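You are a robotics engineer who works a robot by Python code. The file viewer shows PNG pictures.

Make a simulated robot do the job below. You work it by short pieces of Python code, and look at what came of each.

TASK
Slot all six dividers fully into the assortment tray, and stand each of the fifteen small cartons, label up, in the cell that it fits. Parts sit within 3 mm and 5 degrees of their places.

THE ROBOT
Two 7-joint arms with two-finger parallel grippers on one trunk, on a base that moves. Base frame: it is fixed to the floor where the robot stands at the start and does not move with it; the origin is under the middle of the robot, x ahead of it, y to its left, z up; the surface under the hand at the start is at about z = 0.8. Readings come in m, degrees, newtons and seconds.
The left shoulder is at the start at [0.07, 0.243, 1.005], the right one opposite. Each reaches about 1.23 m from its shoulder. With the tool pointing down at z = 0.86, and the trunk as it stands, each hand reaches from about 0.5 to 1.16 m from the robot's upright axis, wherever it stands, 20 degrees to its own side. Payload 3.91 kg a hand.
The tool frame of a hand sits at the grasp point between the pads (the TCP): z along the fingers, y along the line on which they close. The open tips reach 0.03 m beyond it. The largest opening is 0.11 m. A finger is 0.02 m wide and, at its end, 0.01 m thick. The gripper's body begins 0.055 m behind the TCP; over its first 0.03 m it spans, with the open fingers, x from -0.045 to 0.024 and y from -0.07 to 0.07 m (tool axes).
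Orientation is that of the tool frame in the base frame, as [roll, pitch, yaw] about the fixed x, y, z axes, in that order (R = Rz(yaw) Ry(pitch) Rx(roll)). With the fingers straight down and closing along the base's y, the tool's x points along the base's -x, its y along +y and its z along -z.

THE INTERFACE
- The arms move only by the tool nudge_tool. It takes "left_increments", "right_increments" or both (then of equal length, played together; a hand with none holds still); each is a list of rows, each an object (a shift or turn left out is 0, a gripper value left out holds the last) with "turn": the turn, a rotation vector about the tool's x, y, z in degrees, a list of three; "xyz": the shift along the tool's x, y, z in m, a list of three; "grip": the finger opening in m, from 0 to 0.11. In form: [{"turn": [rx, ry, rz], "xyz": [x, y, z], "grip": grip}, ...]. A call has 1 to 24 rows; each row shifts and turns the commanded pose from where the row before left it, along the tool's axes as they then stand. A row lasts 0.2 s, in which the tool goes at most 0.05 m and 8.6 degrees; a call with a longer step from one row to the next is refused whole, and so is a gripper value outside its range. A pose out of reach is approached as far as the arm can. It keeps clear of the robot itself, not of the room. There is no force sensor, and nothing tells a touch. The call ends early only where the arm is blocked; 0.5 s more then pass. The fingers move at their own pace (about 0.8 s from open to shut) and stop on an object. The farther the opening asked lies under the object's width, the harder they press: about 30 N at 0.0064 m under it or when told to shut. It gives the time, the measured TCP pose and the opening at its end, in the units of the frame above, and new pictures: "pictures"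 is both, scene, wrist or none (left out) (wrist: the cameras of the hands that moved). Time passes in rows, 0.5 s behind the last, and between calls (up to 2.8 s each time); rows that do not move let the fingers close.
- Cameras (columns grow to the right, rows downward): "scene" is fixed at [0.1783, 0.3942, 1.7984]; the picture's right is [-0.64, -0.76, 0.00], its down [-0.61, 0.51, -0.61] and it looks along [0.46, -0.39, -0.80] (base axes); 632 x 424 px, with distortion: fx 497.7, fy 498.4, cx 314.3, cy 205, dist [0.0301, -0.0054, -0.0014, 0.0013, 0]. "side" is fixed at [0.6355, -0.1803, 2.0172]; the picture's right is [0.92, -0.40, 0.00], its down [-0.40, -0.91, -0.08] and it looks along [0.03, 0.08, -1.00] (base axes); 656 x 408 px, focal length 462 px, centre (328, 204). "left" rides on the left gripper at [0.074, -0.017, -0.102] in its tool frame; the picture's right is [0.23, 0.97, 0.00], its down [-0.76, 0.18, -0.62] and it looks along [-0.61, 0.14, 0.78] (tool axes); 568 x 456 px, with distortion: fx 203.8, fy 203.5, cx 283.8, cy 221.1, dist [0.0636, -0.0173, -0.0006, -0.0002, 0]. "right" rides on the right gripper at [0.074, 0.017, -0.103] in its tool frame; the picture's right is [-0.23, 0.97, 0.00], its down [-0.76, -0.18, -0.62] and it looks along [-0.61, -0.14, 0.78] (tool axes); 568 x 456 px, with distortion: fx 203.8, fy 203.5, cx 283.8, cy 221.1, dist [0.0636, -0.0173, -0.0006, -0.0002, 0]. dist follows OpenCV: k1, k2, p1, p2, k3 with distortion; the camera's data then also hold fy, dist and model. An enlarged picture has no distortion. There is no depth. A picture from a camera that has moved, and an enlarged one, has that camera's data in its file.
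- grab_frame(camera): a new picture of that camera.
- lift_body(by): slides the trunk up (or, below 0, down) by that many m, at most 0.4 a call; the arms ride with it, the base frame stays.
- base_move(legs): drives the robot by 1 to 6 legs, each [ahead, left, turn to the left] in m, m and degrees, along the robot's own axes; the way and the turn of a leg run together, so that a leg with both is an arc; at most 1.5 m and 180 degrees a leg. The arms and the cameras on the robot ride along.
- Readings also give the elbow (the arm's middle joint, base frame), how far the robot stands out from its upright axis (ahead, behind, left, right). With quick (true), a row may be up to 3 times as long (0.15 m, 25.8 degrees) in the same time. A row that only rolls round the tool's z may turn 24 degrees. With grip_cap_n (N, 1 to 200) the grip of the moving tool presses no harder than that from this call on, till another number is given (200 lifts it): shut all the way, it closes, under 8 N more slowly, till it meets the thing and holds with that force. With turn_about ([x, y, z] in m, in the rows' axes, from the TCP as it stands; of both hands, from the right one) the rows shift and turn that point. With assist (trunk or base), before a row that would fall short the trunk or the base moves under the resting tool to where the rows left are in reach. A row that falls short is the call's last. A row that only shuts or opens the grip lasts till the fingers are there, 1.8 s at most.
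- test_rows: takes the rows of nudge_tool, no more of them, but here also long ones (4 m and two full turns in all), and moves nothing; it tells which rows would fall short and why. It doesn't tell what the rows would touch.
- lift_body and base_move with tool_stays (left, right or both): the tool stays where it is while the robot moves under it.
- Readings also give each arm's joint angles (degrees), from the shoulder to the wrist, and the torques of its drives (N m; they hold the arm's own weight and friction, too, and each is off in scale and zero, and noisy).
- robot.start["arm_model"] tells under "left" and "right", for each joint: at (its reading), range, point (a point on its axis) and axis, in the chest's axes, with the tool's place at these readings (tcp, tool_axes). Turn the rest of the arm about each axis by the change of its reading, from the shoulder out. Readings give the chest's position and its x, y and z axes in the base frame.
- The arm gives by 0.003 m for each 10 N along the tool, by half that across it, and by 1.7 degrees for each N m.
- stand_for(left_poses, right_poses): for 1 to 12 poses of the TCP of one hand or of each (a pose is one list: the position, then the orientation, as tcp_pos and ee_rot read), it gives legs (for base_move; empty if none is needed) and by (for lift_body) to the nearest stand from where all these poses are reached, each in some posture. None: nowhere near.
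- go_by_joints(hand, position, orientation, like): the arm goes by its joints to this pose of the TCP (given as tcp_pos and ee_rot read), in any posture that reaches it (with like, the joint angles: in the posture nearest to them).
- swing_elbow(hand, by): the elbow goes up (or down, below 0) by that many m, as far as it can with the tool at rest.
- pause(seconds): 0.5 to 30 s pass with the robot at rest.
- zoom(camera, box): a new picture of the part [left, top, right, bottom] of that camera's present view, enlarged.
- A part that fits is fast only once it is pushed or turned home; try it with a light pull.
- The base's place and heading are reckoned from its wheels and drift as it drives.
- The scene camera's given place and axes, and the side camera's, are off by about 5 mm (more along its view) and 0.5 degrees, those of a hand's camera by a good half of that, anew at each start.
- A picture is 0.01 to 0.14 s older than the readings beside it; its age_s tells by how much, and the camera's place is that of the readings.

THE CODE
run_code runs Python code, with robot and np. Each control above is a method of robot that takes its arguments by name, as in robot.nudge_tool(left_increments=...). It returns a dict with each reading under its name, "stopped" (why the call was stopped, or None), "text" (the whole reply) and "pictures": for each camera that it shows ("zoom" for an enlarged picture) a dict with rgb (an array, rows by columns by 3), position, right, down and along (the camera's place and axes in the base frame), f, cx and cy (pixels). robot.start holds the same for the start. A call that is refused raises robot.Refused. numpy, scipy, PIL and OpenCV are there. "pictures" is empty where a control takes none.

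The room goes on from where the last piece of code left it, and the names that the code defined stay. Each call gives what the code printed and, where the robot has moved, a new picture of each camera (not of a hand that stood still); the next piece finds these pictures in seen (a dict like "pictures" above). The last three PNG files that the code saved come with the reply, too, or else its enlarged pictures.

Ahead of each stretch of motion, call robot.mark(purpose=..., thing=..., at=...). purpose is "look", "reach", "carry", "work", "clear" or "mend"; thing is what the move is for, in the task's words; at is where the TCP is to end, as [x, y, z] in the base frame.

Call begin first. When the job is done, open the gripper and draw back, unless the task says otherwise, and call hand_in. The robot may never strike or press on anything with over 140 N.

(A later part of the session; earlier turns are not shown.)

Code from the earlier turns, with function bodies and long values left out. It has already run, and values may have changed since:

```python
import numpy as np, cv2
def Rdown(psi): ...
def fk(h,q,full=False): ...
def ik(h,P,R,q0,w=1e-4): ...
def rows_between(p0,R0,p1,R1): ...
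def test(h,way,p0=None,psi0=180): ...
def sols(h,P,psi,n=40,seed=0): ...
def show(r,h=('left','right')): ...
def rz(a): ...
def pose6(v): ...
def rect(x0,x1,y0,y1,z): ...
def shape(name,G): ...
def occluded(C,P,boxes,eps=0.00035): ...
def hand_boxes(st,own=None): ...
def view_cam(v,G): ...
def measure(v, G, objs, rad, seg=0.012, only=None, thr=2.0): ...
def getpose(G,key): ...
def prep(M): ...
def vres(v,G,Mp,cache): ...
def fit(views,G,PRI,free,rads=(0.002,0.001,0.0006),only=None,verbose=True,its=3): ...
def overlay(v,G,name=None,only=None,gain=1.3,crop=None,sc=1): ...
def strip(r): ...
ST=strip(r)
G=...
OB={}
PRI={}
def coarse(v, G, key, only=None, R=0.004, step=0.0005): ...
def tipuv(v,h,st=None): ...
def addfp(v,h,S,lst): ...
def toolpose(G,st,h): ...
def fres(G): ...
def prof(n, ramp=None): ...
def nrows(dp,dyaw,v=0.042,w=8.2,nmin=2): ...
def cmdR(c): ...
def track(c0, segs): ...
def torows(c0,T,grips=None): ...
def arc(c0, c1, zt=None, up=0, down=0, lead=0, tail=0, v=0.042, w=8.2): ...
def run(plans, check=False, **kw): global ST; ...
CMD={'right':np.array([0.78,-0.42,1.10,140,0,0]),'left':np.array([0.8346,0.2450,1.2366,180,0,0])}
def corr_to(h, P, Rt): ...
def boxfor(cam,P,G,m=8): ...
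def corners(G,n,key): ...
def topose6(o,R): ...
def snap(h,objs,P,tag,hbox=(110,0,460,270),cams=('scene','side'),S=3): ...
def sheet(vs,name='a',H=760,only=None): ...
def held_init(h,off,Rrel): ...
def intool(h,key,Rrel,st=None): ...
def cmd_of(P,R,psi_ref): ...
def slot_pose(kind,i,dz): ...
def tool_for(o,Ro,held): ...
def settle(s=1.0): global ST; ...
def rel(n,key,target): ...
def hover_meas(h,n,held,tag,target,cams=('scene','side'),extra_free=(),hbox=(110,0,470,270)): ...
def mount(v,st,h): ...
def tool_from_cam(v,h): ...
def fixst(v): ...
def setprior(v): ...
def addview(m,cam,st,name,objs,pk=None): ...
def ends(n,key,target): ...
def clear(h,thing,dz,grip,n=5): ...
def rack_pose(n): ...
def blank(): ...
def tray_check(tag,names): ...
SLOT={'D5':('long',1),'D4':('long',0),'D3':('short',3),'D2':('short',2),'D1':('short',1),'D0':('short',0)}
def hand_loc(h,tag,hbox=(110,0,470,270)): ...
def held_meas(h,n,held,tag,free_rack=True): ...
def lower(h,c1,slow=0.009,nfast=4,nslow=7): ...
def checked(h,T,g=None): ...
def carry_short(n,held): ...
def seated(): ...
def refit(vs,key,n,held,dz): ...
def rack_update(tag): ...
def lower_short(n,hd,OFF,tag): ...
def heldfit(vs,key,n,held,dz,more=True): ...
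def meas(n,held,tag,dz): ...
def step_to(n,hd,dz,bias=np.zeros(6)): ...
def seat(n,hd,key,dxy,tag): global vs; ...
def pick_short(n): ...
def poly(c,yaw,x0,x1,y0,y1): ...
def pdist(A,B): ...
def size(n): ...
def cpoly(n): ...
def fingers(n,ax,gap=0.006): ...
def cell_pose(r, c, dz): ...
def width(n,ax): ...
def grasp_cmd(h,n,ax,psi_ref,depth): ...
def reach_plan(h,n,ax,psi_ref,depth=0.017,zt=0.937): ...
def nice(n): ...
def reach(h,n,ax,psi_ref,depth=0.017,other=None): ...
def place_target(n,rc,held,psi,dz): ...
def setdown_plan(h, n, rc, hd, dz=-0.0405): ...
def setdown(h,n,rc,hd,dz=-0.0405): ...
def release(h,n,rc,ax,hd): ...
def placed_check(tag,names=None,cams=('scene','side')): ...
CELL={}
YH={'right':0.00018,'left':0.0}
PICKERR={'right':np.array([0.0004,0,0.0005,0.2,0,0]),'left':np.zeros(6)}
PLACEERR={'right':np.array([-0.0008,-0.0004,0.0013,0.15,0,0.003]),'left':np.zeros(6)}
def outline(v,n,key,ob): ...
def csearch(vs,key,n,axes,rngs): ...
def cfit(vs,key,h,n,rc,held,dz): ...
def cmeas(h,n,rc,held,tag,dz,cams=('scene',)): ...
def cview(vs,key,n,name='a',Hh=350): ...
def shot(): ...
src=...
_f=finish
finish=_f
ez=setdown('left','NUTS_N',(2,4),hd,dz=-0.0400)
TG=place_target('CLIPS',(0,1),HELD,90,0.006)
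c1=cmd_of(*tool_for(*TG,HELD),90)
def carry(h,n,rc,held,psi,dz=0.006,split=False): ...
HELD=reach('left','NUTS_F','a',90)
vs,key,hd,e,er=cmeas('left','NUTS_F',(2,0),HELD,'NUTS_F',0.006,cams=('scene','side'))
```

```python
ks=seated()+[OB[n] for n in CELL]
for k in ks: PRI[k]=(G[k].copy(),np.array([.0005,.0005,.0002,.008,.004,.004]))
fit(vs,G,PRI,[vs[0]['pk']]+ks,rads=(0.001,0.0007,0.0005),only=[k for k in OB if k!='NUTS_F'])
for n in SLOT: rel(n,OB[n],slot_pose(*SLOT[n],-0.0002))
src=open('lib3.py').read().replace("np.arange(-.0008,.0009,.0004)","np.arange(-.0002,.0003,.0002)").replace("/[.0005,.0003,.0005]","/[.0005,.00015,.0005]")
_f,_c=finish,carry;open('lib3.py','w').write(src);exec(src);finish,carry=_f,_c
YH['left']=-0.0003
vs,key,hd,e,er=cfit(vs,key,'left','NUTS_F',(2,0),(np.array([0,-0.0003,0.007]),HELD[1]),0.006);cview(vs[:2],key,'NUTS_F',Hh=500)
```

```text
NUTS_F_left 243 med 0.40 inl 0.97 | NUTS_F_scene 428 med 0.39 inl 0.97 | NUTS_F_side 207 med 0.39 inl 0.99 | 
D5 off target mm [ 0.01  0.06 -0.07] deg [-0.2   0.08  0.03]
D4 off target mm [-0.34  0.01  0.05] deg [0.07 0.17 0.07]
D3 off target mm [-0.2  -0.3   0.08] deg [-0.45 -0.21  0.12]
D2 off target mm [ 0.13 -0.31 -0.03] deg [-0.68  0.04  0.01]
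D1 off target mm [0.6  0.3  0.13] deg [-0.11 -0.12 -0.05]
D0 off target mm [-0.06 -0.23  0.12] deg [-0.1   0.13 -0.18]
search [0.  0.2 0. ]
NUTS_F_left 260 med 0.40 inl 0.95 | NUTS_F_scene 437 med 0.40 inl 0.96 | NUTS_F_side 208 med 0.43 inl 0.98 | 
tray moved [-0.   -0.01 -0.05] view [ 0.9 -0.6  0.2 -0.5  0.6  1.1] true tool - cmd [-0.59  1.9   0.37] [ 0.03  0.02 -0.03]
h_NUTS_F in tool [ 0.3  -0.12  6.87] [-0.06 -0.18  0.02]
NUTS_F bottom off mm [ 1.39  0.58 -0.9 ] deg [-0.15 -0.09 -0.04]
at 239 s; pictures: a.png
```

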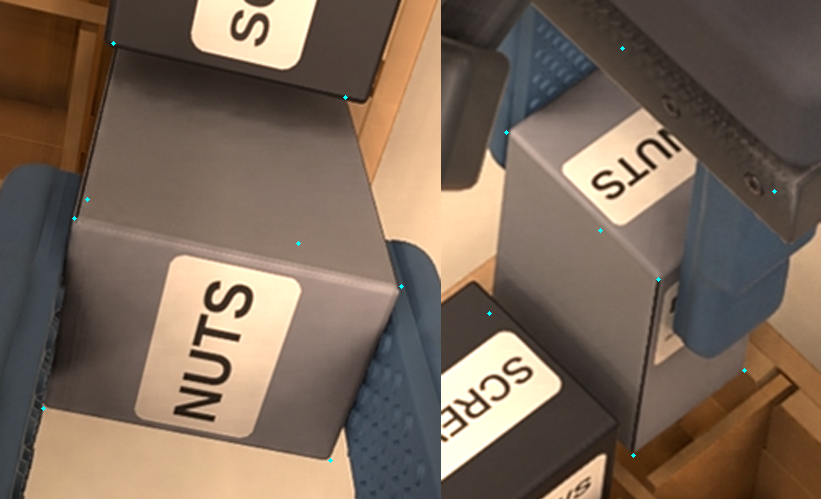

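```python
PLACEERR['left']=np.array([-0.0011,0.0013,0.0012,0.0,0,0.001])
ez=setdown('left','NUTS_F',(2,0),hd,dz=-0.0400);assert ez<0.0048 and ST['left_opening']>0.04
release('left','NUTS_F',(2,0),'a',hd)
HELD=reach('left','HOOKS','a',90)
placed_check('p8',['NUTS_F','SCREWS'])
hd=finish('left','HOOKS',(2,3),HELD,90)
```

```text
t 240.9 left at [0.5523, -0.0347, 0.8834] [-179.8, -0.2, 90.0] open 0.0411 err mm [-1.6  1.7  2.7] deg [ 0.04  0.18 -0.08] q [ 79.  28. -92. 124.  78. -89.   5.] elbow [0.56 0.46 1.09]
t 242.4 left at [0.5537, -0.0346, 0.9214] [-179.7, -0.3, 90.0] open 0.0497 err mm [-0.2  1.8  0.7] deg [ 0.14  0.28 -0.08] q [ 81.  28. -90. 124.  81. -91.   6.] elbow [0.56 0.47 1.11]
t 246.1 left at [0.7635, 0.1284, 0.8847] [-179.9, 0.0, 49.5] open 0.0414 err mm [-0.3  1.6  0.3] deg [0.07 0.08 0.33] q [ 82.  40. -90. 104.  82. -86. -66.] elbow [0.5  0.56 1.12]
HOOKS width 0.0415 opening 0.0414
p8_scene 486 med 0.40 inl 0.96 | p8_side 526 med 0.41 inl 0.98 | 
tray [500.81  61.7    1.08] moved [-0.04  0.03  0.35]
NUTS_F off target mm [-0.66 -0.01 -0.51] deg [-0.08 -0.03  0.41]
SCREWS off target mm [0.4  0.34 0.02] deg [0.28 0.45 0.66]
t 249.8 left at [0.5537, 0.1114, 0.9256] [180.0, -0.1, 89.9] open 0.0414 err mm [-0.5  3.  -0.7] deg [ 0.1   0.06 -0.16] q [ 82.  46. -90. 132.  81. -90.  -4.] elbow [0.47 0.61 1.13]
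search [0.  0.2 1. ]
HOOKS_left 236 med 0.55 inl 0.97 | HOOKS_scene 403 med 0.41 inl 0.96 | HOOKS_side 418 med 0.45 inl 0.96 | 
tray moved [ 0.   -0.01 -0.11] view [-1.4  0.9 -0.3 -0.1  0.1  0.9] true tool - cmd [-1.24  3.32  0.88] [-0.07  0.02 -0.17]
h_HOOKS in tool [-0.06 -0.09  8.06] [-0.17  0.15  0.  ]
HOOKS bottom off mm [ 0.31  2.05 -1.38] deg [ 0.07 -0.21 -0.17]
t 252.0 left at [0.5529, 0.1083, 0.8821] [-179.9, 0.0, 90.2] open 0.0414 err mm [-1.2  1.   0.5] deg [ 0.1  -0.04  0.04] q [ 80.  46. -92. 131.  78. -87.  -4.] elbow [0.47 0.6  1.11]
at 252 s; pictures: scene, left, side, a.png
```

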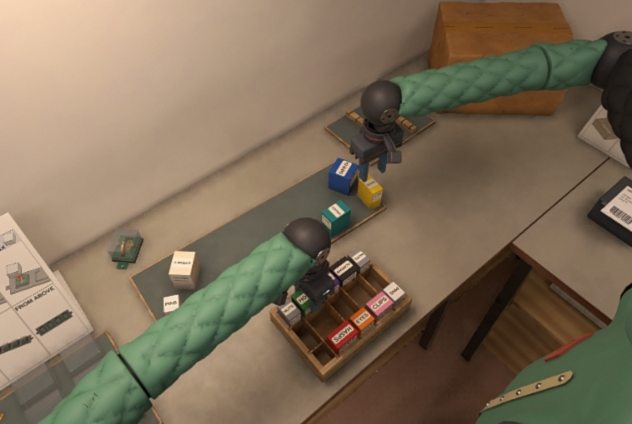

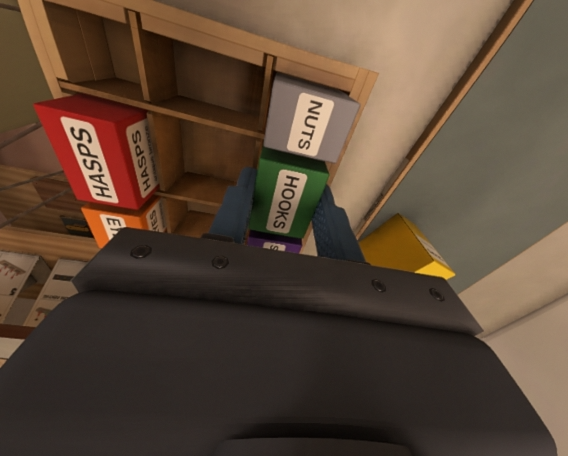

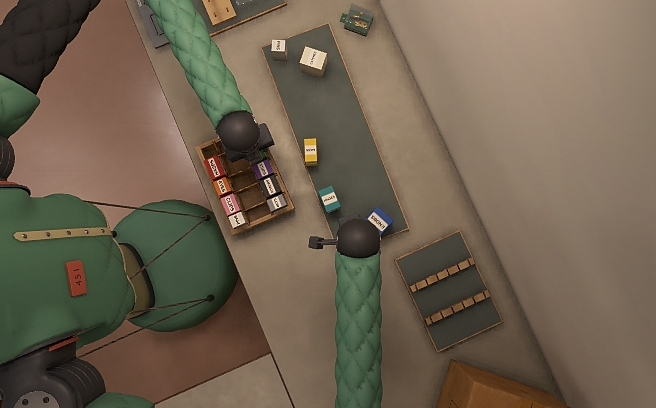

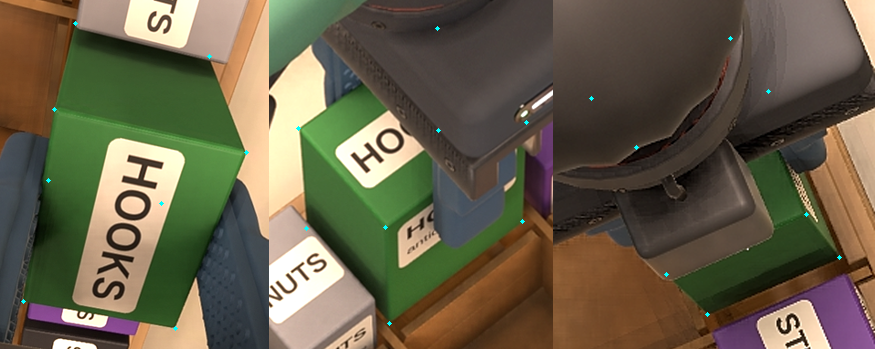

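```python
release('left','HOOKS',(2,3),'a',hd)
Tl=arc(CMD['left'],[0.66,0.53,1.05,90],v=0.044)
Tl=track(CMD['left'],[(np.r_[Tl[-1][:2]-CMD['left'][:2],0,Tl[-1][3]-CMD['left'][3],-CMD['left'][4:6]],0,13),([0,0,1.05-CMD['left'][2]],0,8)])
c,HELD=grasp_cmd('right','TACKS_R','b',180,0.023);c=c-PICKERR['right']
T=track(CMD['right'],[(c-CMD['right'],6,7)]);T=np.vstack([T,T[-1:],T[-1:],T[-1:]])
run({'left':(Tl,None),'right':(T,None)},check=True)
robot.mark(purpose='reach',thing='TACKS carton',at=list(c[:3]))
run({'left':(Tl,None),'right':(T,{len(T)-2:0.0})})
placed_check('p9',['HOOKS','NUTS_N','STUDS']);blank()
```

```text
t 253.5 left at [0.5536, 0.1084, 0.9223] [-179.8, 0.0, 90.2] open 0.05 err mm [-0.5  1.1  0.7] deg [0.1  0.06 0.04] q [ 82.  46. -90. 131.  82. -89.  -4.] elbow [0.47 0.61 1.13]
left 16 max step 0.046 turn 0.0
right 16 max step 0.012 turn 0.0
every row is in reach
t 257.7 left at [0.6567, 0.5311, 1.0496] [-179.8, 0.1, 90.2] open 0.05 err mm [-3.3  1.1 -0.4] deg [-0.1  0.2  0.2] q [ 87.  79. -80. 112.  92. -96. -57.] elbow [0.21 0.76 1.19]
t 257.7 right at [0.6839, -0.1949, 0.884] [-179.7, -0.1, 172.0] open 0.029 err mm [-0.4  1.2  0.3] deg [-0.28  0.14  0.27] q [ 81.  50. -92. 116.  81. -85.  74.] elbow [ 0.44 -0.64  1.13]
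p9_scene 486 med 0.39 inl 0.97 | p9_side 528 med 0.42 inl 0.97 | 
tray [500.82  61.71   1.11] moved [0.   0.02 0.14]
HOOKS off target mm [-0.28 -0.71 -0.12] deg [ 0.02 -0.02 -0.01]
NUTS_N off target mm [ 1.04 -0.21 -0.72] deg [-0.39 -0.41  0.19]
STUDS off target mm [ 1.19 -1.06 -0.02] deg [-0.23 -0.01  0.3 ]
at 258 s; pictures: scene, right, left, side, a.png
```

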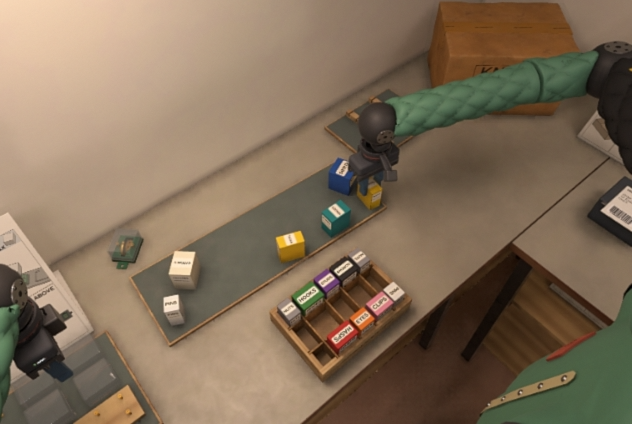

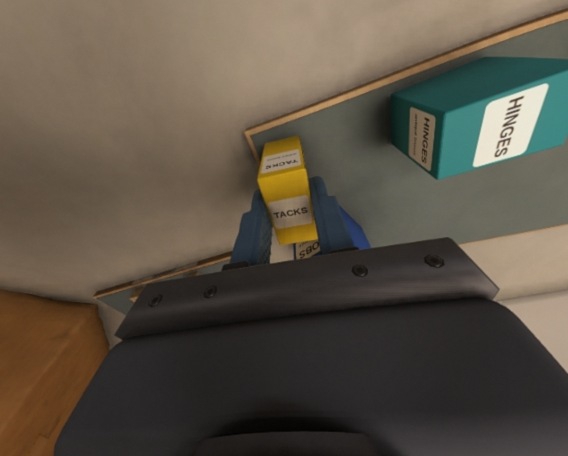

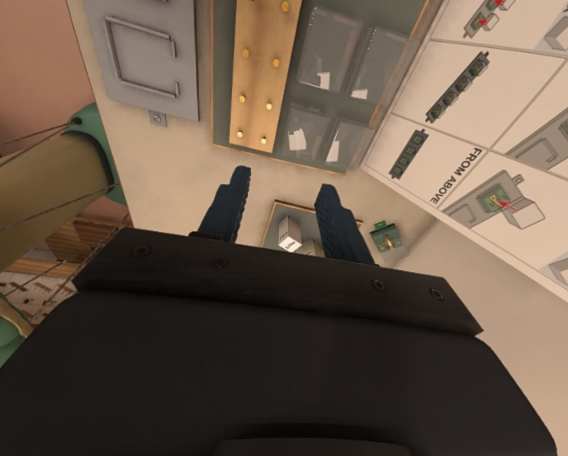

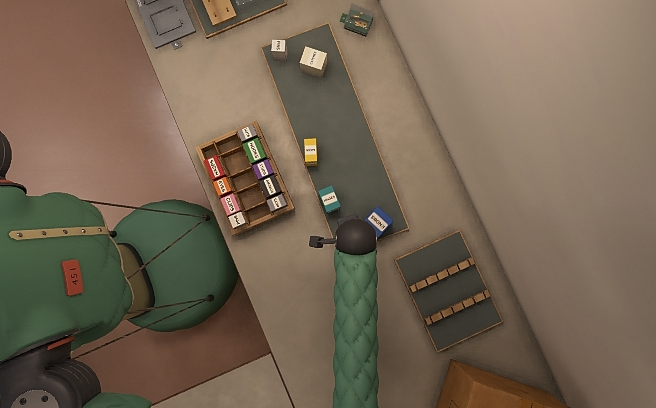

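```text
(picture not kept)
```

```python
PLACEERR['right']=np.array([-0.0004,-0.0004,0.0011,0.15,0.001,0.002])
hd=finish('right','TACKS_R',(1,0),HELD,180,'b')
release('right','TACKS_R',(1,0),'b',hd)
HELD=reach('right','HINGES','b',260)
placed_check('p10',['TACKS_R'])
hd=finish('right','HINGES',(1,2),HELD,180)
```

```text
t 261.6 right at [0.4981, -0.035, 0.9254] [-180.0, 0.0, 179.9] open 0.029 err mm [ 0.8 -0.8 -1. ] deg [ 0.06  0.11 -0.01] q [ 82.  37. -92. 134.  80. -90.  98.] elbow [ 0.52 -0.54  1.13]
search [ 1.2  0.2 -1. ]
TACKS_R_right 253 med 0.51 inl 0.92 | TACKS_R_scene 452 med 0.41 inl 0.98 | 
tray moved [ 0.03 -0.08 -0.58] view [ 0.6 -1.4 -0.5  0.5 -0.9  1. ] true tool - cmd [ 1.03 -0.25  0.11] [ 0.03  0.1  -0.01]
h_TACKS_R in tool [0.72 0.29 6.52] [ 0.13  0.15 -0.16]
TACKS_R bottom off mm [ 0.58  0.16 -0.52] deg [-0.16  0.14  0.03]
t 263.5 right at [0.4987, -0.0348, 0.8829] [-180.0, 0.0, 179.9] open 0.029 err mm [ 1.6 -0.3  2.3] deg [-0.09  0.26  0.08] q [ 79.  37. -95. 133.  76. -88.  97.] elbow [ 0.51 -0.53  1.11]
t 265.2 right at [0.4977, -0.0329, 0.9204] [179.8, 0.1, 179.9] open 0.0381 err mm [ 0.6  1.6 -0.2] deg [0.11 0.16 0.08] q [ 81.  37. -92. 135.  79. -90.  98.] elbow [ 0.52 -0.54  1.13]
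t 269.4 right at [0.6777, -0.0783, 0.8841] [179.7, 0.0, -91.6] open 0.0373 err mm [1.5 0.  0.4] deg [0.01 0.3  0.04] q [ 84.  39. -94. 114.  82. -84. -13.] elbow [ 0.51 -0.55  1.13]
HINGES width 0.0375 opening 0.0373
p10_scene 486 med 0.44 inl 0.95 | p10_side 536 med 0.47 inl 0.95 | 
tray [500.82  61.69   1.03] moved [-0.03  0.07  0.49]
TACKS_R off target mm [ 1.44  0.61 -0.25] deg [-0.19  0.08 -0.26]
t 274.1 right at [0.4996, 0.0575, 0.9249] [-179.9, -0.1, -179.9] open 0.0372 err mm [ 2.4 -0.4 -1.5] deg [-0.04  0.21  0.19] q [ 83.  25. -92. 129.  82. -90. 103.] elbow [ 0.57 -0.44  1.13]
search [ 0.4  0.  -0.5]
HINGES_right 314 med 0.70 inl 0.91 | HINGES_scene 344 med 0.44 inl 0.94 | 
tray moved [ 0.02 -0.07 -0.29] view [-1.5  0.4 -0.3  1.4 -0.3  1.3] true tool - cmd [ 1.45  1.21 -0.46] [-0.06  0.3   0.21]
h_HINGES in tool [0.3  0.21 6.42] [ 0.19  0.05 -0.  ]
HINGES bottom off mm [ 1.24  1.35 -0.98] deg [-0.3   0.24  0.08]
t 275.9 right at [0.4959, 0.0558, 0.8818] [179.7, 0.1, -179.9] open 0.0372 err mm [-0.5 -1.   1. ] deg [0.1  0.18 0.25] q [ 80.  26. -95. 128.  76. -88. 103.] elbow [ 0.56 -0.44  1.1 ]
at 276 s; pictures: scene, right, side, b.png, a.png
```

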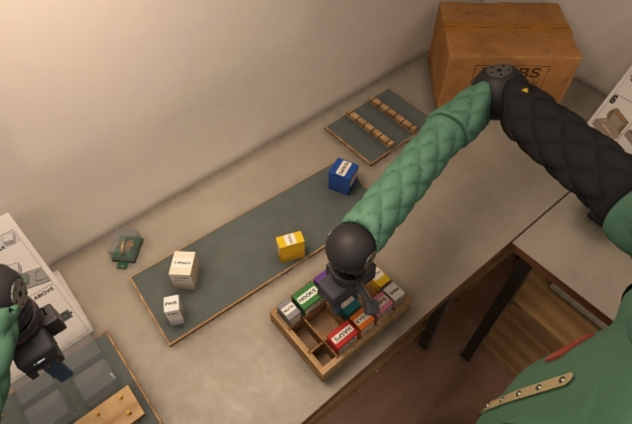

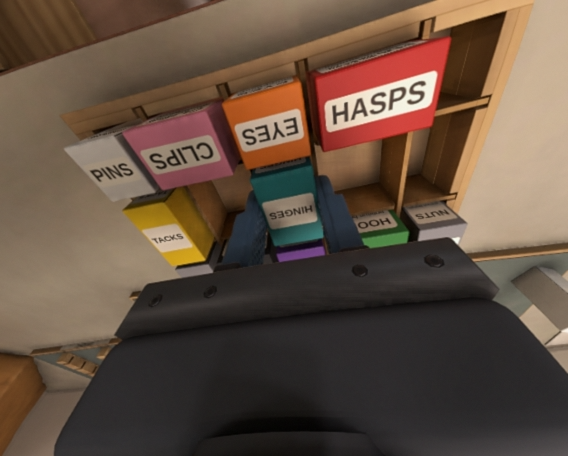

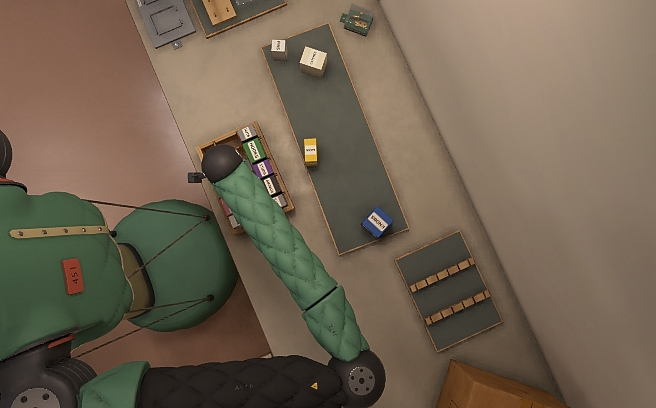

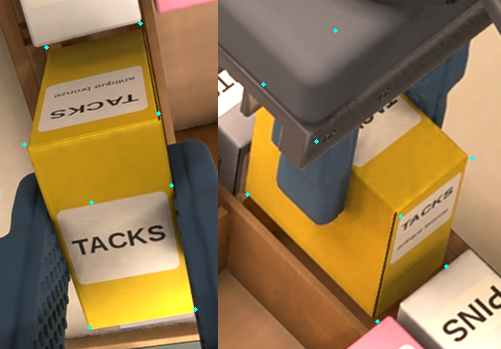

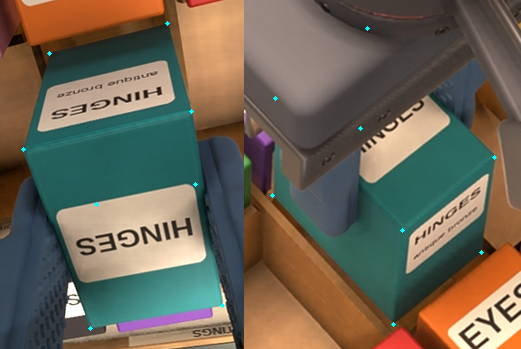

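```python
release('right','HINGES',(1,2),'b',hd)
HELD=reach('right','PINS_L','a',240)
placed_check('p11',['HINGES'])
hd=finish('right','PINS_L',(0,4),HELD,270)
```

```text
t 277.6 right at [0.4961, 0.0578, 0.9206] [179.7, 0.0, -179.9] open 0.0461 err mm [-0.3  1.  -0.2] deg [0.1  0.28 0.25] q [ 83.  25. -93. 129.  81. -89. 104.] elbow [ 0.57 -0.44  1.13]
t 282.4 right at [0.7146, 0.3341, 0.8823] [179.6, -0.2, -116.8] open 0.0332 err mm [-0.2  0.2 -1.4] deg [0.   0.45 0.18] q [ 84.  -5. -94.  77.  84. -85.  19.] elbow [ 0.6  -0.16  1.12]
PINS_L width 0.0334 opening 0.0332
p11_scene 474 med 0.43 inl 0.91 | p11_side 485 med 0.51 inl 0.94 | 
tray [500.8   61.71   0.83] moved [-0.05  0.09  0.09]
HINGES off target mm [-1.01 -0.07 -0.02] deg [-0.03 -0.13  0.29]
t 286.6 right at [0.4455, 0.157, 0.9261] [-179.8, -0.2, -90.2] open 0.0331 err mm [ 0.3 -1.2 -0.3] deg [-0.14 -0.08 -0.1 ] q [ 86.  12. -94. 126.  83. -88.  24.] elbow [ 0.6  -0.32  1.14]
search [ 0.4  0.  -1.5]
PINS_L_right 241 med 0.73 inl 0.87 | PINS_L_scene 200 med 0.55 inl 0.97 | 
tray moved [ 0.   -0.09 -0.36] view [-1.1 -0.5  0.3  0.6  0.6  1.2] true tool - cmd [ 0.03 -0.97 -0.13] [-0.05 -0.03 -0.12]
h_PINS_L in tool [0.77 0.31 5.49] [-0.07 -0.09  0.03]
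PINS_L bottom off mm [ 0.36 -1.3   0.29] deg [-0.01 -0.07 -0.28]
t 288.6 right at [0.4449, 0.1592, 0.8795] [-179.9, -0.3, -89.8] open 0.0331 err mm [-0.2 -0.  -0.2] deg [-0.22  0.    0.13] q [ 83.  12. -98. 124.  79. -86.  24.] elbow [ 0.6  -0.32  1.11]
at 289 s; pictures: scene, right, side, a.png
```

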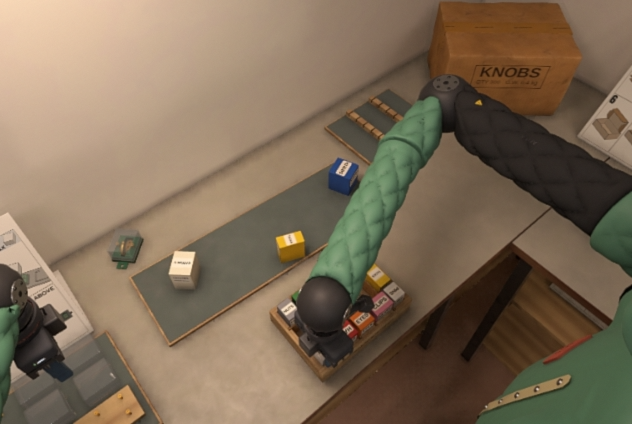

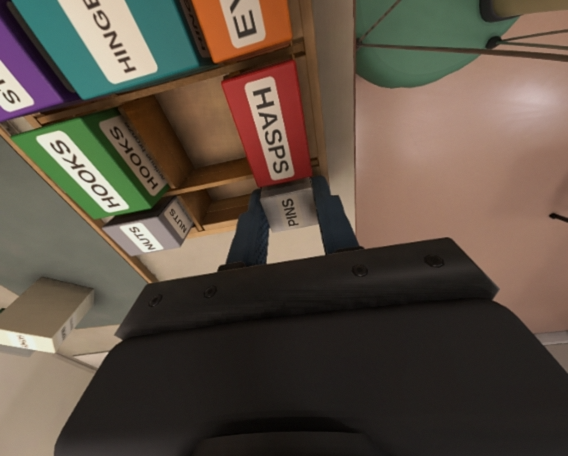

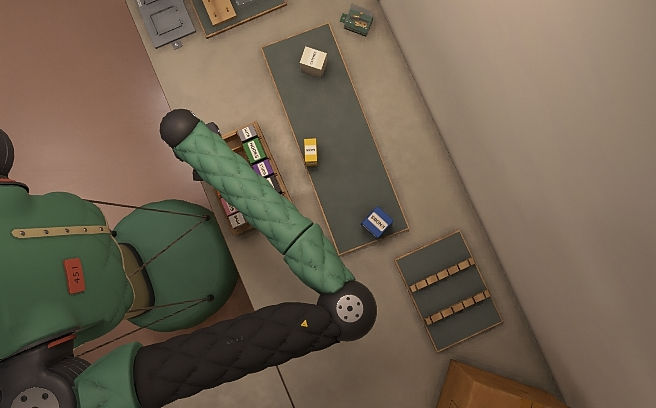

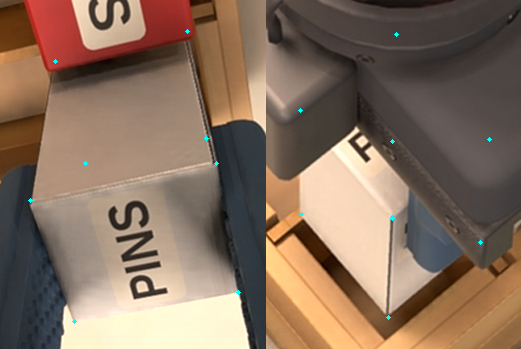

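```python
import inspect
release('right','PINS_L',(0,4),'a',hd)
HELD=reach('right','TACKS_L','b',250)
print(HELD, ST['right_opening'], width('TACKS_L','b'))
placed_check('pl',['PINS_L'])
```

```text
t 290.4 right at [0.4456, 0.16, 0.92] [-180.0, -0.3, -89.8] open 0.0423 err mm [0.5 0.8 0.3] deg [-0.22  0.1   0.13] q [ 85.  12. -95. 125.  82. -88.  24.] elbow [ 0.61 -0.32  1.14]
t 293.9 right at [0.6819, 0.0532, 0.8821] [179.7, -0.2, -111.5] open 0.0296 err mm [-0.6  0.4 -1.6] deg [-0.08  0.35  0.17] q [ 84.  25. -94. 107.  83. -85.  14.] elbow [ 0.57 -0.44  1.13]
TACKS_L width 0.0295 opening 0.0296
(array([0.    , 0.0002, 0.007 ]), array([[-1., -0.,  0.],
       [-0.,  1.,  0.],
       [-0.,  0., -1.]])) 0.0296 0.029532981932567932
pl_scene 455 med 0.44 inl 0.94 | pl_side 544 med 0.46 inl 0.94 | 
tray [500.81  61.72   0.86] moved [0.02 0.1  0.39]
PINS_L off target mm [ 0.93  1.12 -0.3 ] deg [-0.12 -0.21  0.97]
at 294 s; pictures: scene, right, side, 1368_zoom.png, 1369_zoom.png, 1370_zoom.png
```

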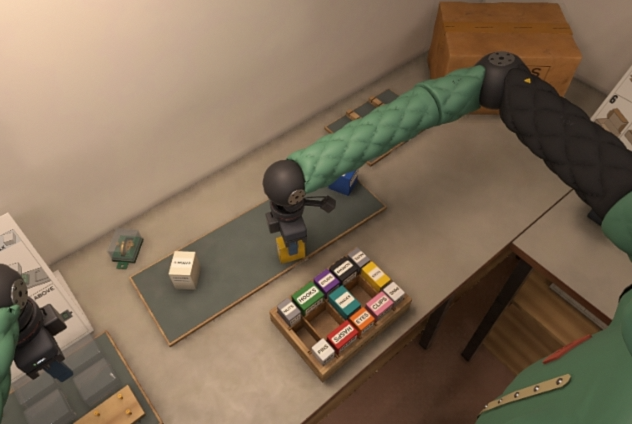

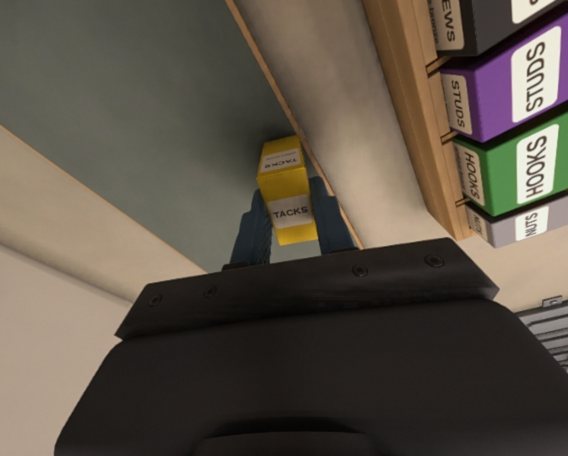

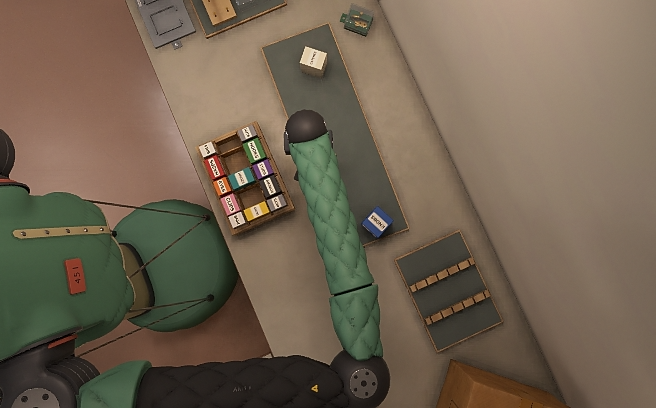

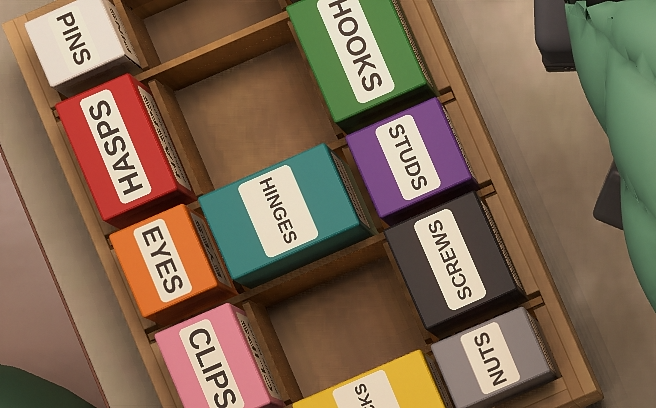

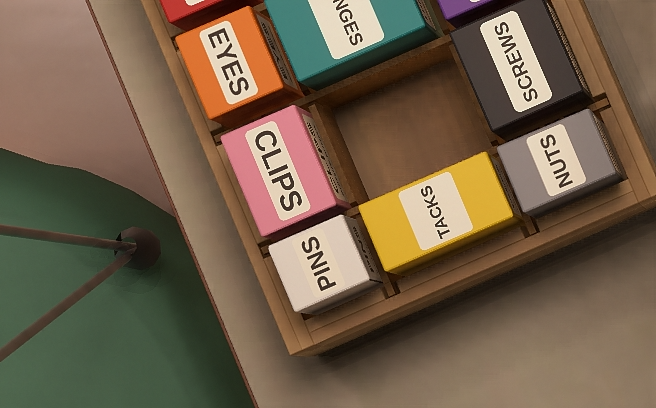

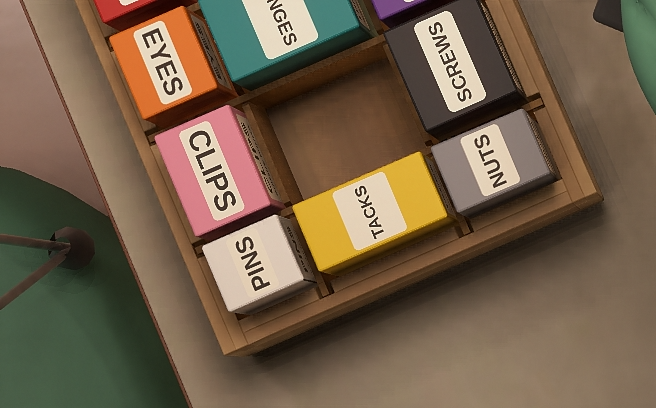

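```python
hd=finish('right','TACKS_L',(1,4),HELD,180)
```

```text
t 298.3 right at [0.4954, 0.1579, 0.926] [-179.8, 0.0, -179.8] open 0.0296 err mm [-1.7 -0.1 -0.4] deg [-0.14  0.11  0.3 ] q [ 85.  14. -93. 121.  83. -89. 107.] elbow [ 0.6  -0.33  1.14]
search [-0.4 -0.2  0. ]
TACKS_L_right 245 med 0.61 inl 0.93 | TACKS_L_scene 281 med 0.54 inl 0.95 | 
tray moved [-0.01 -0.11 -0.46] view [-1.7 -0.7 -1.9  1.2 -0.5  1.2] true tool - cmd [-0.19 -0.05 -0.36] [-0.09  0.08  0.24]
h_TACKS_L in tool [-0.37 -0.03  7.01] [ 0.16 -0.05 -0.03]
TACKS_L bottom off mm [ 0.65 -0.11 -1.46] deg [-0.3  -0.08  0.15]
t 300.1 right at [0.4963, 0.1585, 0.8824] [-179.8, -0.1, -179.8] open 0.0296 err mm [-0.3  0.6  1.1] deg [-0.38  0.15  0.41] q [ 82.  14. -96. 120.  79. -87. 107.] elbow [ 0.6  -0.33  1.11]
at 300 s; pictures: scene, right, side, a.png
```

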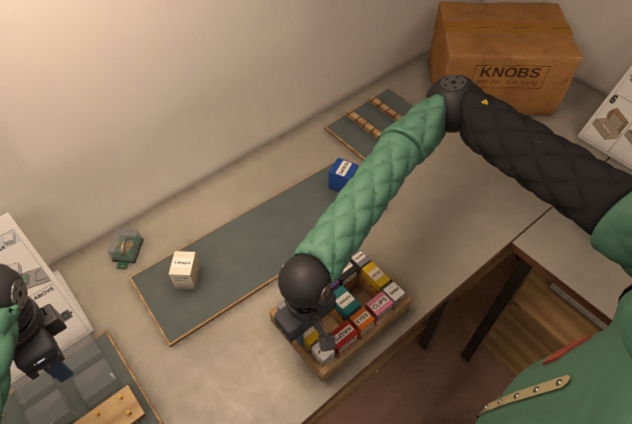

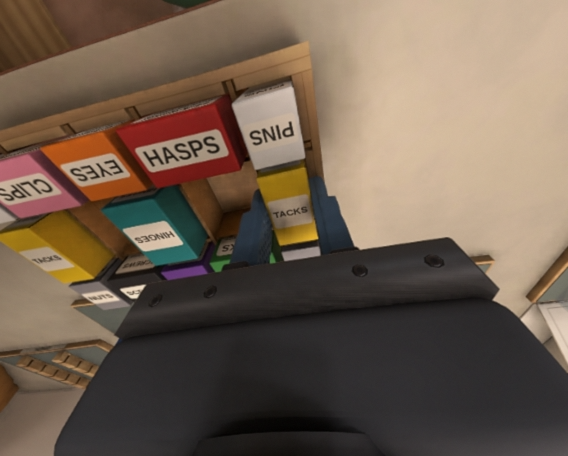

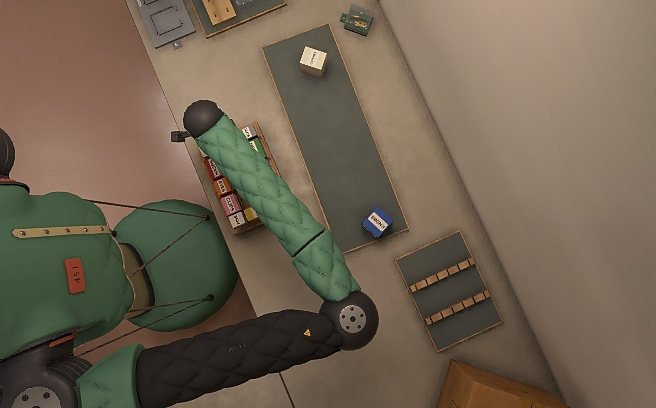

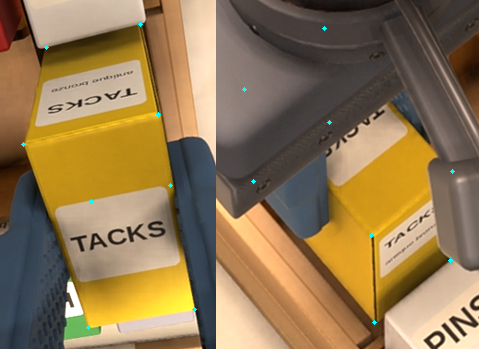

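```python
print(width('KNOBS','a'),width('KNOBS','b'),width('CATCHES','a'),width('CATCHES','b'))
release('right','TACKS_L',(1,4),'b',hd)
HELD=reach('right','KNOBS','b',204,depth=0.010)
print(HELD, ST['right_opening'], width('KNOBS','b'))
placed_check('tl',['TACKS_L'])
```

```text
0.05747773302563719 0.053459371544771477 0.05747773302563719 0.04552881651264808
t 302.0 right at [0.4955, 0.1577, 0.9214] [179.8, 0.1, 180.0] open 0.0381 err mm [-1.1 -0.2  0.1] deg [ 0.02 -0.05  0.21] q [ 84.  14. -93. 121.  82. -89. 108.] elbow [ 0.6  -0.33  1.13]
t 306.4 right at [0.7636, -0.178, 0.8953] [179.8, -0.3, -156.4] open 0.0534 err mm [ 0.8  0.9 -1.4] deg [0.06 0.35 0.1 ] q [ 85.  44. -93. 105.  84. -84.  37.] elbow [ 0.48 -0.59  1.15]
KNOBS width 0.0535 opening 0.0534
(array([0.    , 0.0002, 0.02  ]), array([[-1., -0., -0.],
       [-0.,  1.,  0.],
       [-0.,  0., -1.]])) 0.0534 0.053459371544771477
tl_scene 441 med 0.44 inl 0.96 | tl_side 544 med 0.48 inl 0.94 | 
tray [500.83  61.72   0.94] moved [0.03 0.1  0.54]
TACKS_L off target mm [-0.69  0.07 -0.32] deg [ 0.01 -0.05 -0.15]
at 306 s; pictures: scene, right, side, 1400_zoom.png, 1401_zoom.png, 1402_zoom.png
```

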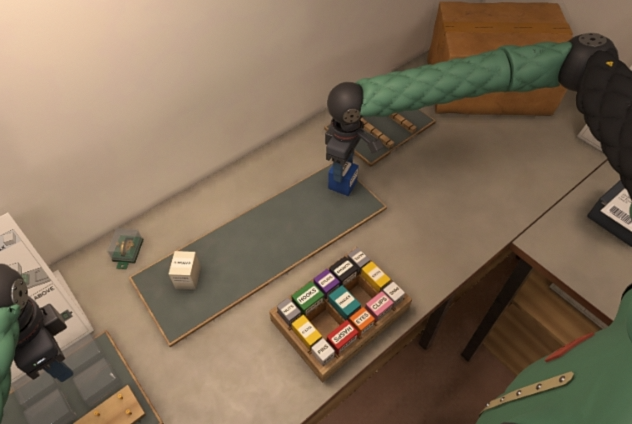

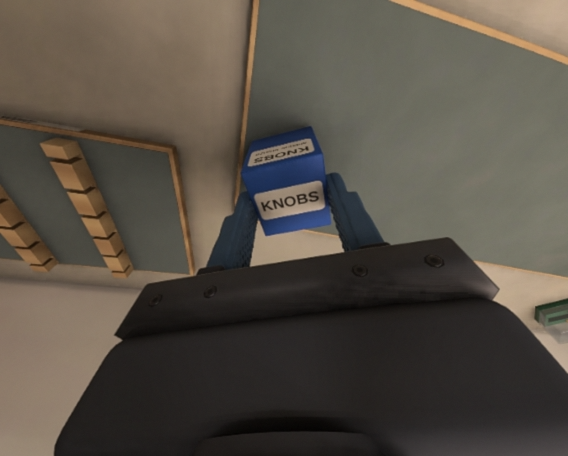

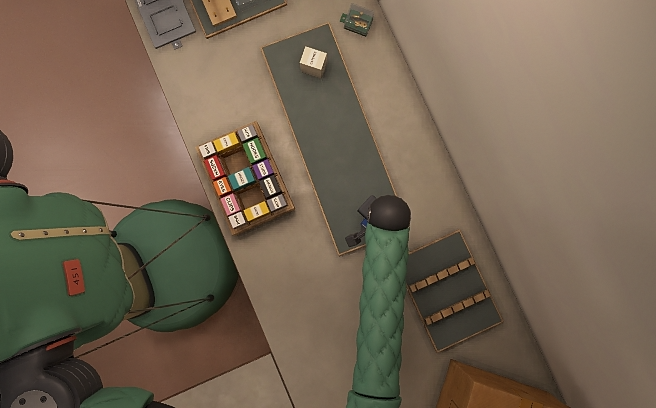

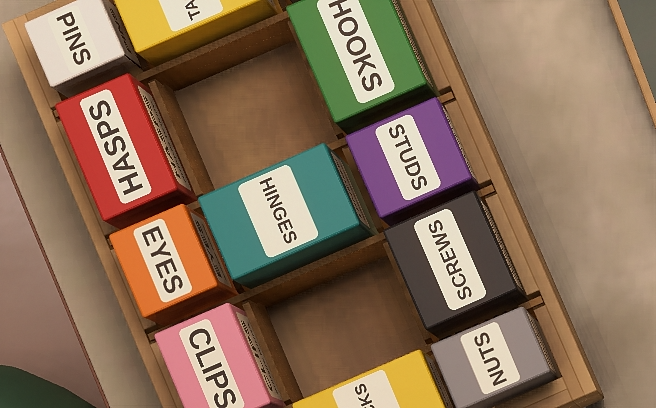

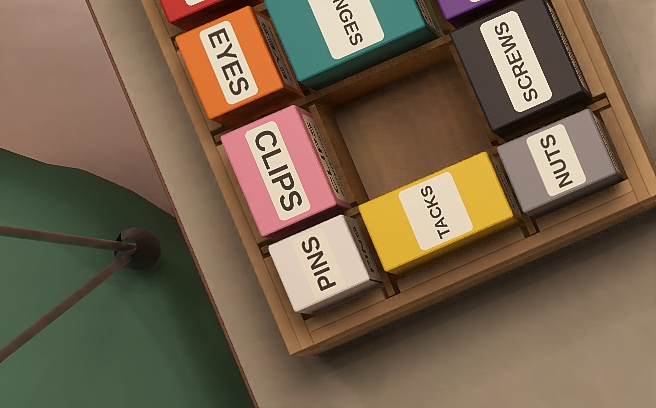

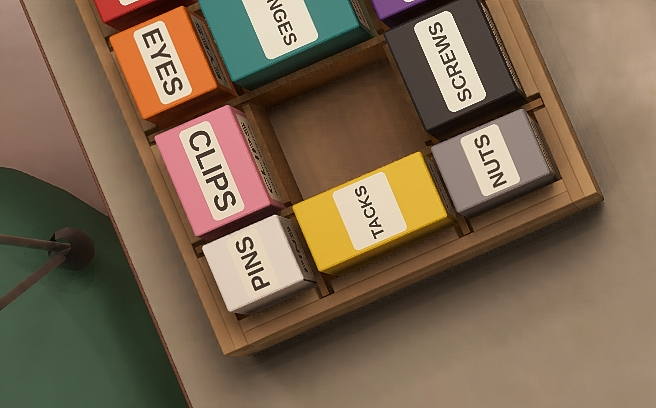

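```python
h='right'
TG=place_target('KNOBS',(1,3),HELD,180,0.006);P,R=tool_for(*TG,HELD);c1=cmd_of(P,R,180)-PLACEERR[h]
print(c1,PLACEERR[h],CMD[h])
T=arc(CMD[h],c1,zt=CMD[h][2]+0.080,up=8,down=4,lead=6,tail=3)
np.set_printoptions(precision=4,suppress=True,linewidth=150)
print(len(T));print(np.array(T)[:,:4])
blank()
```

```text
[  0.4972   0.1099   0.9394 179.9036  -0.001   -0.002 ] [-0.0004 -0.0004  0.0011  0.15    0.001   0.002 ] [  0.7628  -0.1789   0.8967 203.4974   0.       0.    ]
21
[[  0.7628  -0.1789   0.9003 203.4974]
 [  0.7628  -0.1789   0.9099 203.4974]
 [  0.7628  -0.1789   0.9231 203.4974]
 [  0.7628  -0.1789   0.9367 203.4974]
 [  0.7628  -0.1789   0.9504 203.4974]
 [  0.7628  -0.1789   0.9636 203.4974]
 [  0.7558  -0.1713   0.9732 202.8784]
 [  0.7368  -0.1506   0.9767 201.187 ]
 [  0.7108  -0.1224   0.9767 198.8765]
 [  0.6839  -0.0931   0.9767 196.4845]
 [  0.6569  -0.0638   0.9767 194.0925]
 [  0.63    -0.0345   0.9767 191.7005]
 [  0.6031  -0.0052   0.9767 189.3086]
 [  0.5761   0.0241   0.9767 186.9166]
 [  0.5492   0.0534   0.9767 184.5246]
 [  0.5232   0.0816   0.9767 182.2141]
 [  0.5041   0.1023   0.9767 180.5227]
 [  0.4972   0.1099   0.9713 179.9036]
 [  0.4972   0.1099   0.9581 179.9036]
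 [  0.4972   0.1099   0.9449 179.9036]
 [  0.4972   0.1099   0.9394 179.9036]]
at 306 s; pictures: a.png
```

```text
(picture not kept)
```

```python
h='right'
im0=robot.grab_frame(camera='right')['pictures']['right']['rgb']
op=ST[h+'_opening']
robot.mark(purpose='carry',thing=nice('KNOBS'),at=[float(x) for x in P-[0,0,0.034]])
checked(h,track(CMD[h],[([0,0,0.08],0,10)]))
im1=robot.grab_frame(camera='right')['pictures']['right']['rgb']
print(op,ST[h+'_opening'])
from PIL import Image
box=(200,100,400,280)
a=np.hstack([np.array(Image.fromarray(np.array(i,dtype=np.uint8)).crop(box).resize((600,540),Image.BICUBIC)) for i in (im0,im1)])
Image.fromarray(a).save('a.png')
```

```text
t 308.9 right at [0.7627, -0.1779, 0.9742] [179.9, -0.3, -156.4] open 0.0534 err mm [-0.1  1.  -2.5] deg [-0.03  0.31  0.1 ] q [ 88.  45. -90. 106.  88. -89.  37.] elbow [ 0.48 -0.6   1.18]
0.0534 0.0534
at 309 s; pictures: scene, right, side, a.png
```

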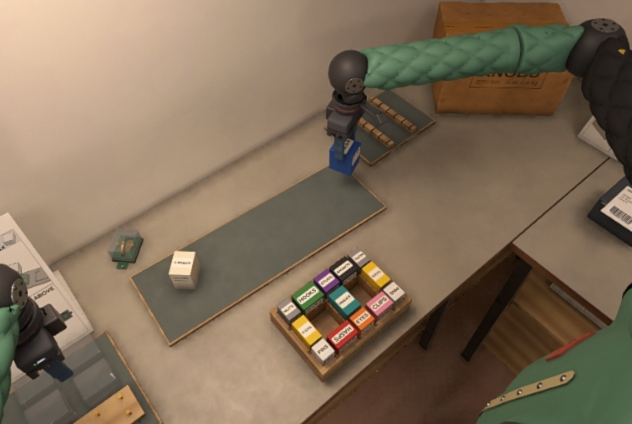

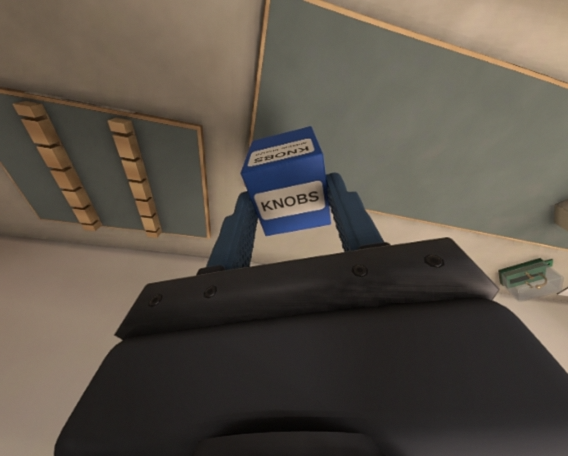

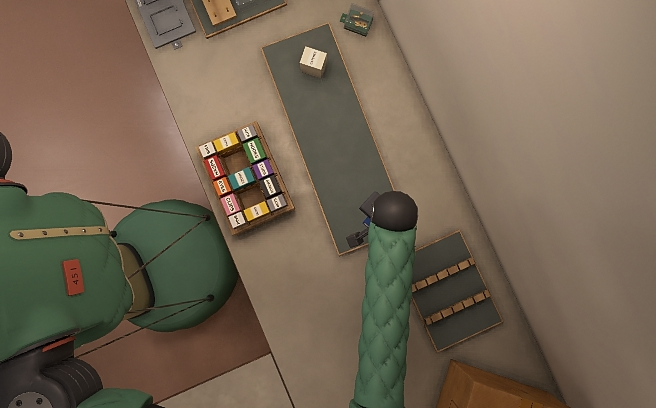

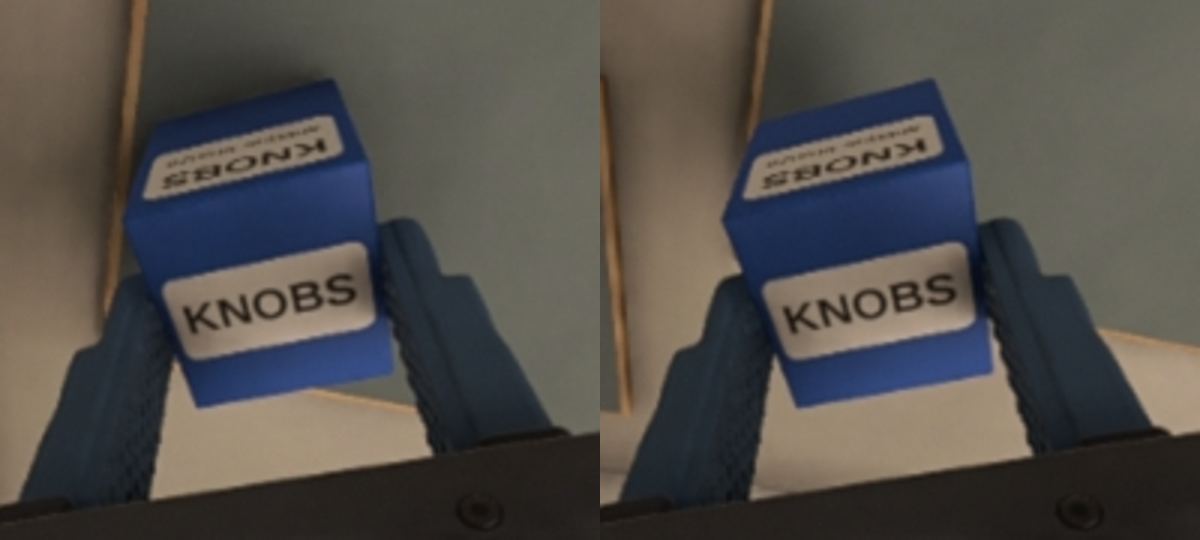

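```python
T=arc(CMD[h],c1,zt=CMD[h][2],down=5,tail=4)
print(np.array(T)[-8:,:4])
checked(h,T);assert abs(ST[h+'_opening']-op)<0.0012,'lost it'
vs,key,hd,e,er=cmeas(h,'KNOBS',(1,3),HELD,'KNOBS',0.006,cams=('scene',));cview(vs,key,'KNOBS','a')
```

```text
[[  0.5492   0.0534   0.9767 184.5246]
 [  0.5232   0.0816   0.9767 182.2141]
 [  0.5041   0.1023   0.9767 180.5227]
 [  0.4972   0.1099   0.9732 179.9036]
 [  0.4972   0.1099   0.9639 179.9036]
 [  0.4972   0.1099   0.9523 179.9036]
 [  0.4972   0.1099   0.943  179.9036]
 [  0.4972   0.1099   0.9394 179.9036]]
t 312.4 right at [0.4973, 0.1095, 0.9394] [-180.0, -0.1, 180.0] open 0.0534 err mm [ 0.1 -0.4 -0. ] deg [0.06 0.21 0.1 ] q [ 86.  19. -92. 125.  84. -89. 106.] elbow [ 0.59 -0.39  1.14]
search [ 0.8  0.  -1.5]
KNOBS_right 279 med 0.56 inl 0.92 | KNOBS_scene 304 med 0.54 inl 0.97 | 
tray moved [ 0.02 -0.09 -0.56] view [-2.5 -1.  -1.1  0.9  1.2  0.8] true tool - cmd [-0.1  -0.35  0.57] [0.02 0.16 0.04]
h_KNOBS in tool [ 0.78  0.26 18.78] [ 0.29 -0.03  0.13]
KNOBS bottom off mm [-0.55 -0.17  0.7 ] deg [-0.33  0.01 -0.21]
at 312 s; pictures: scene, right, side, a.png
```

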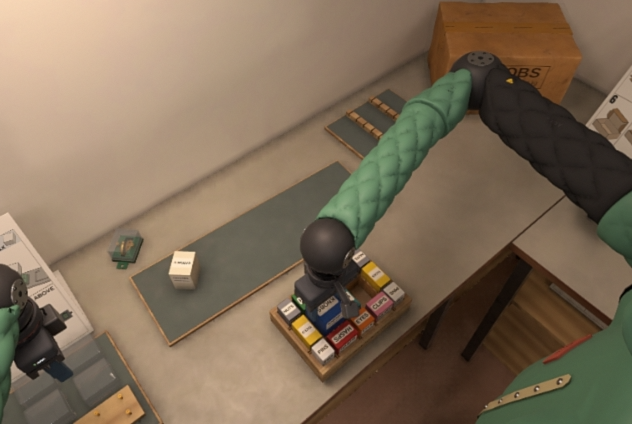

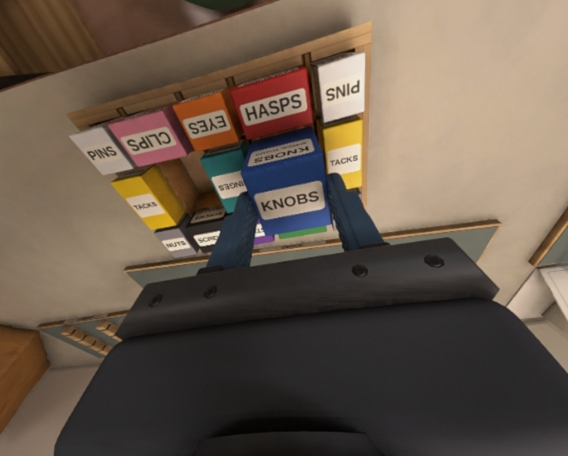

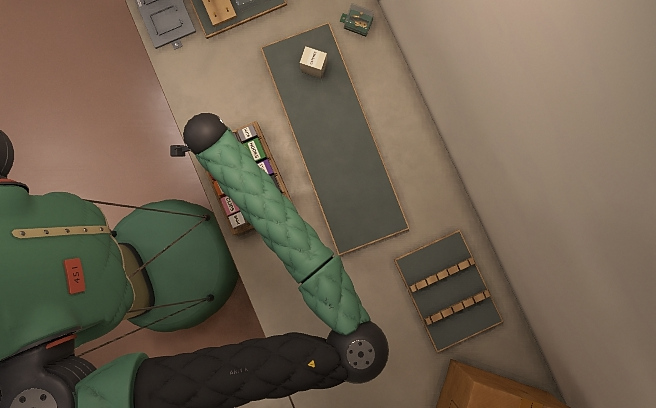

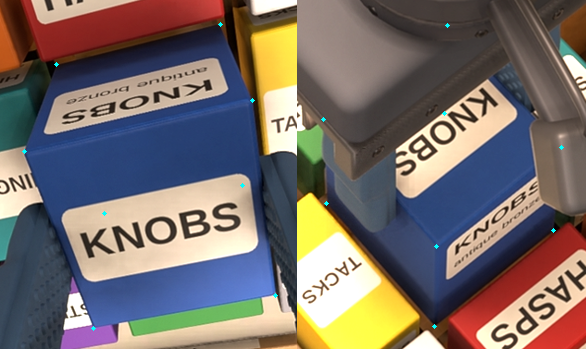

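```python
ez=setdown(h,'KNOBS',(1,3),hd,dz=-0.0268);print(ez,CMD[h])
```

```text
t 314.2 right at [0.4987, 0.1095, 0.9059] [-180.0, 0.0, 180.0] open 0.0534 err mm [ 0.9 -0.1  0.2] deg [-0.25  0.11 -0.07] q [ 84.  19. -94. 125.  81. -88. 106.] elbow [ 0.59 -0.38  1.12]
0.00017291725440271577 [  0.4978   0.1096   0.9057 180.0674   0.0044  -0.0019]
at 314 s; pictures: scene, right, side
```

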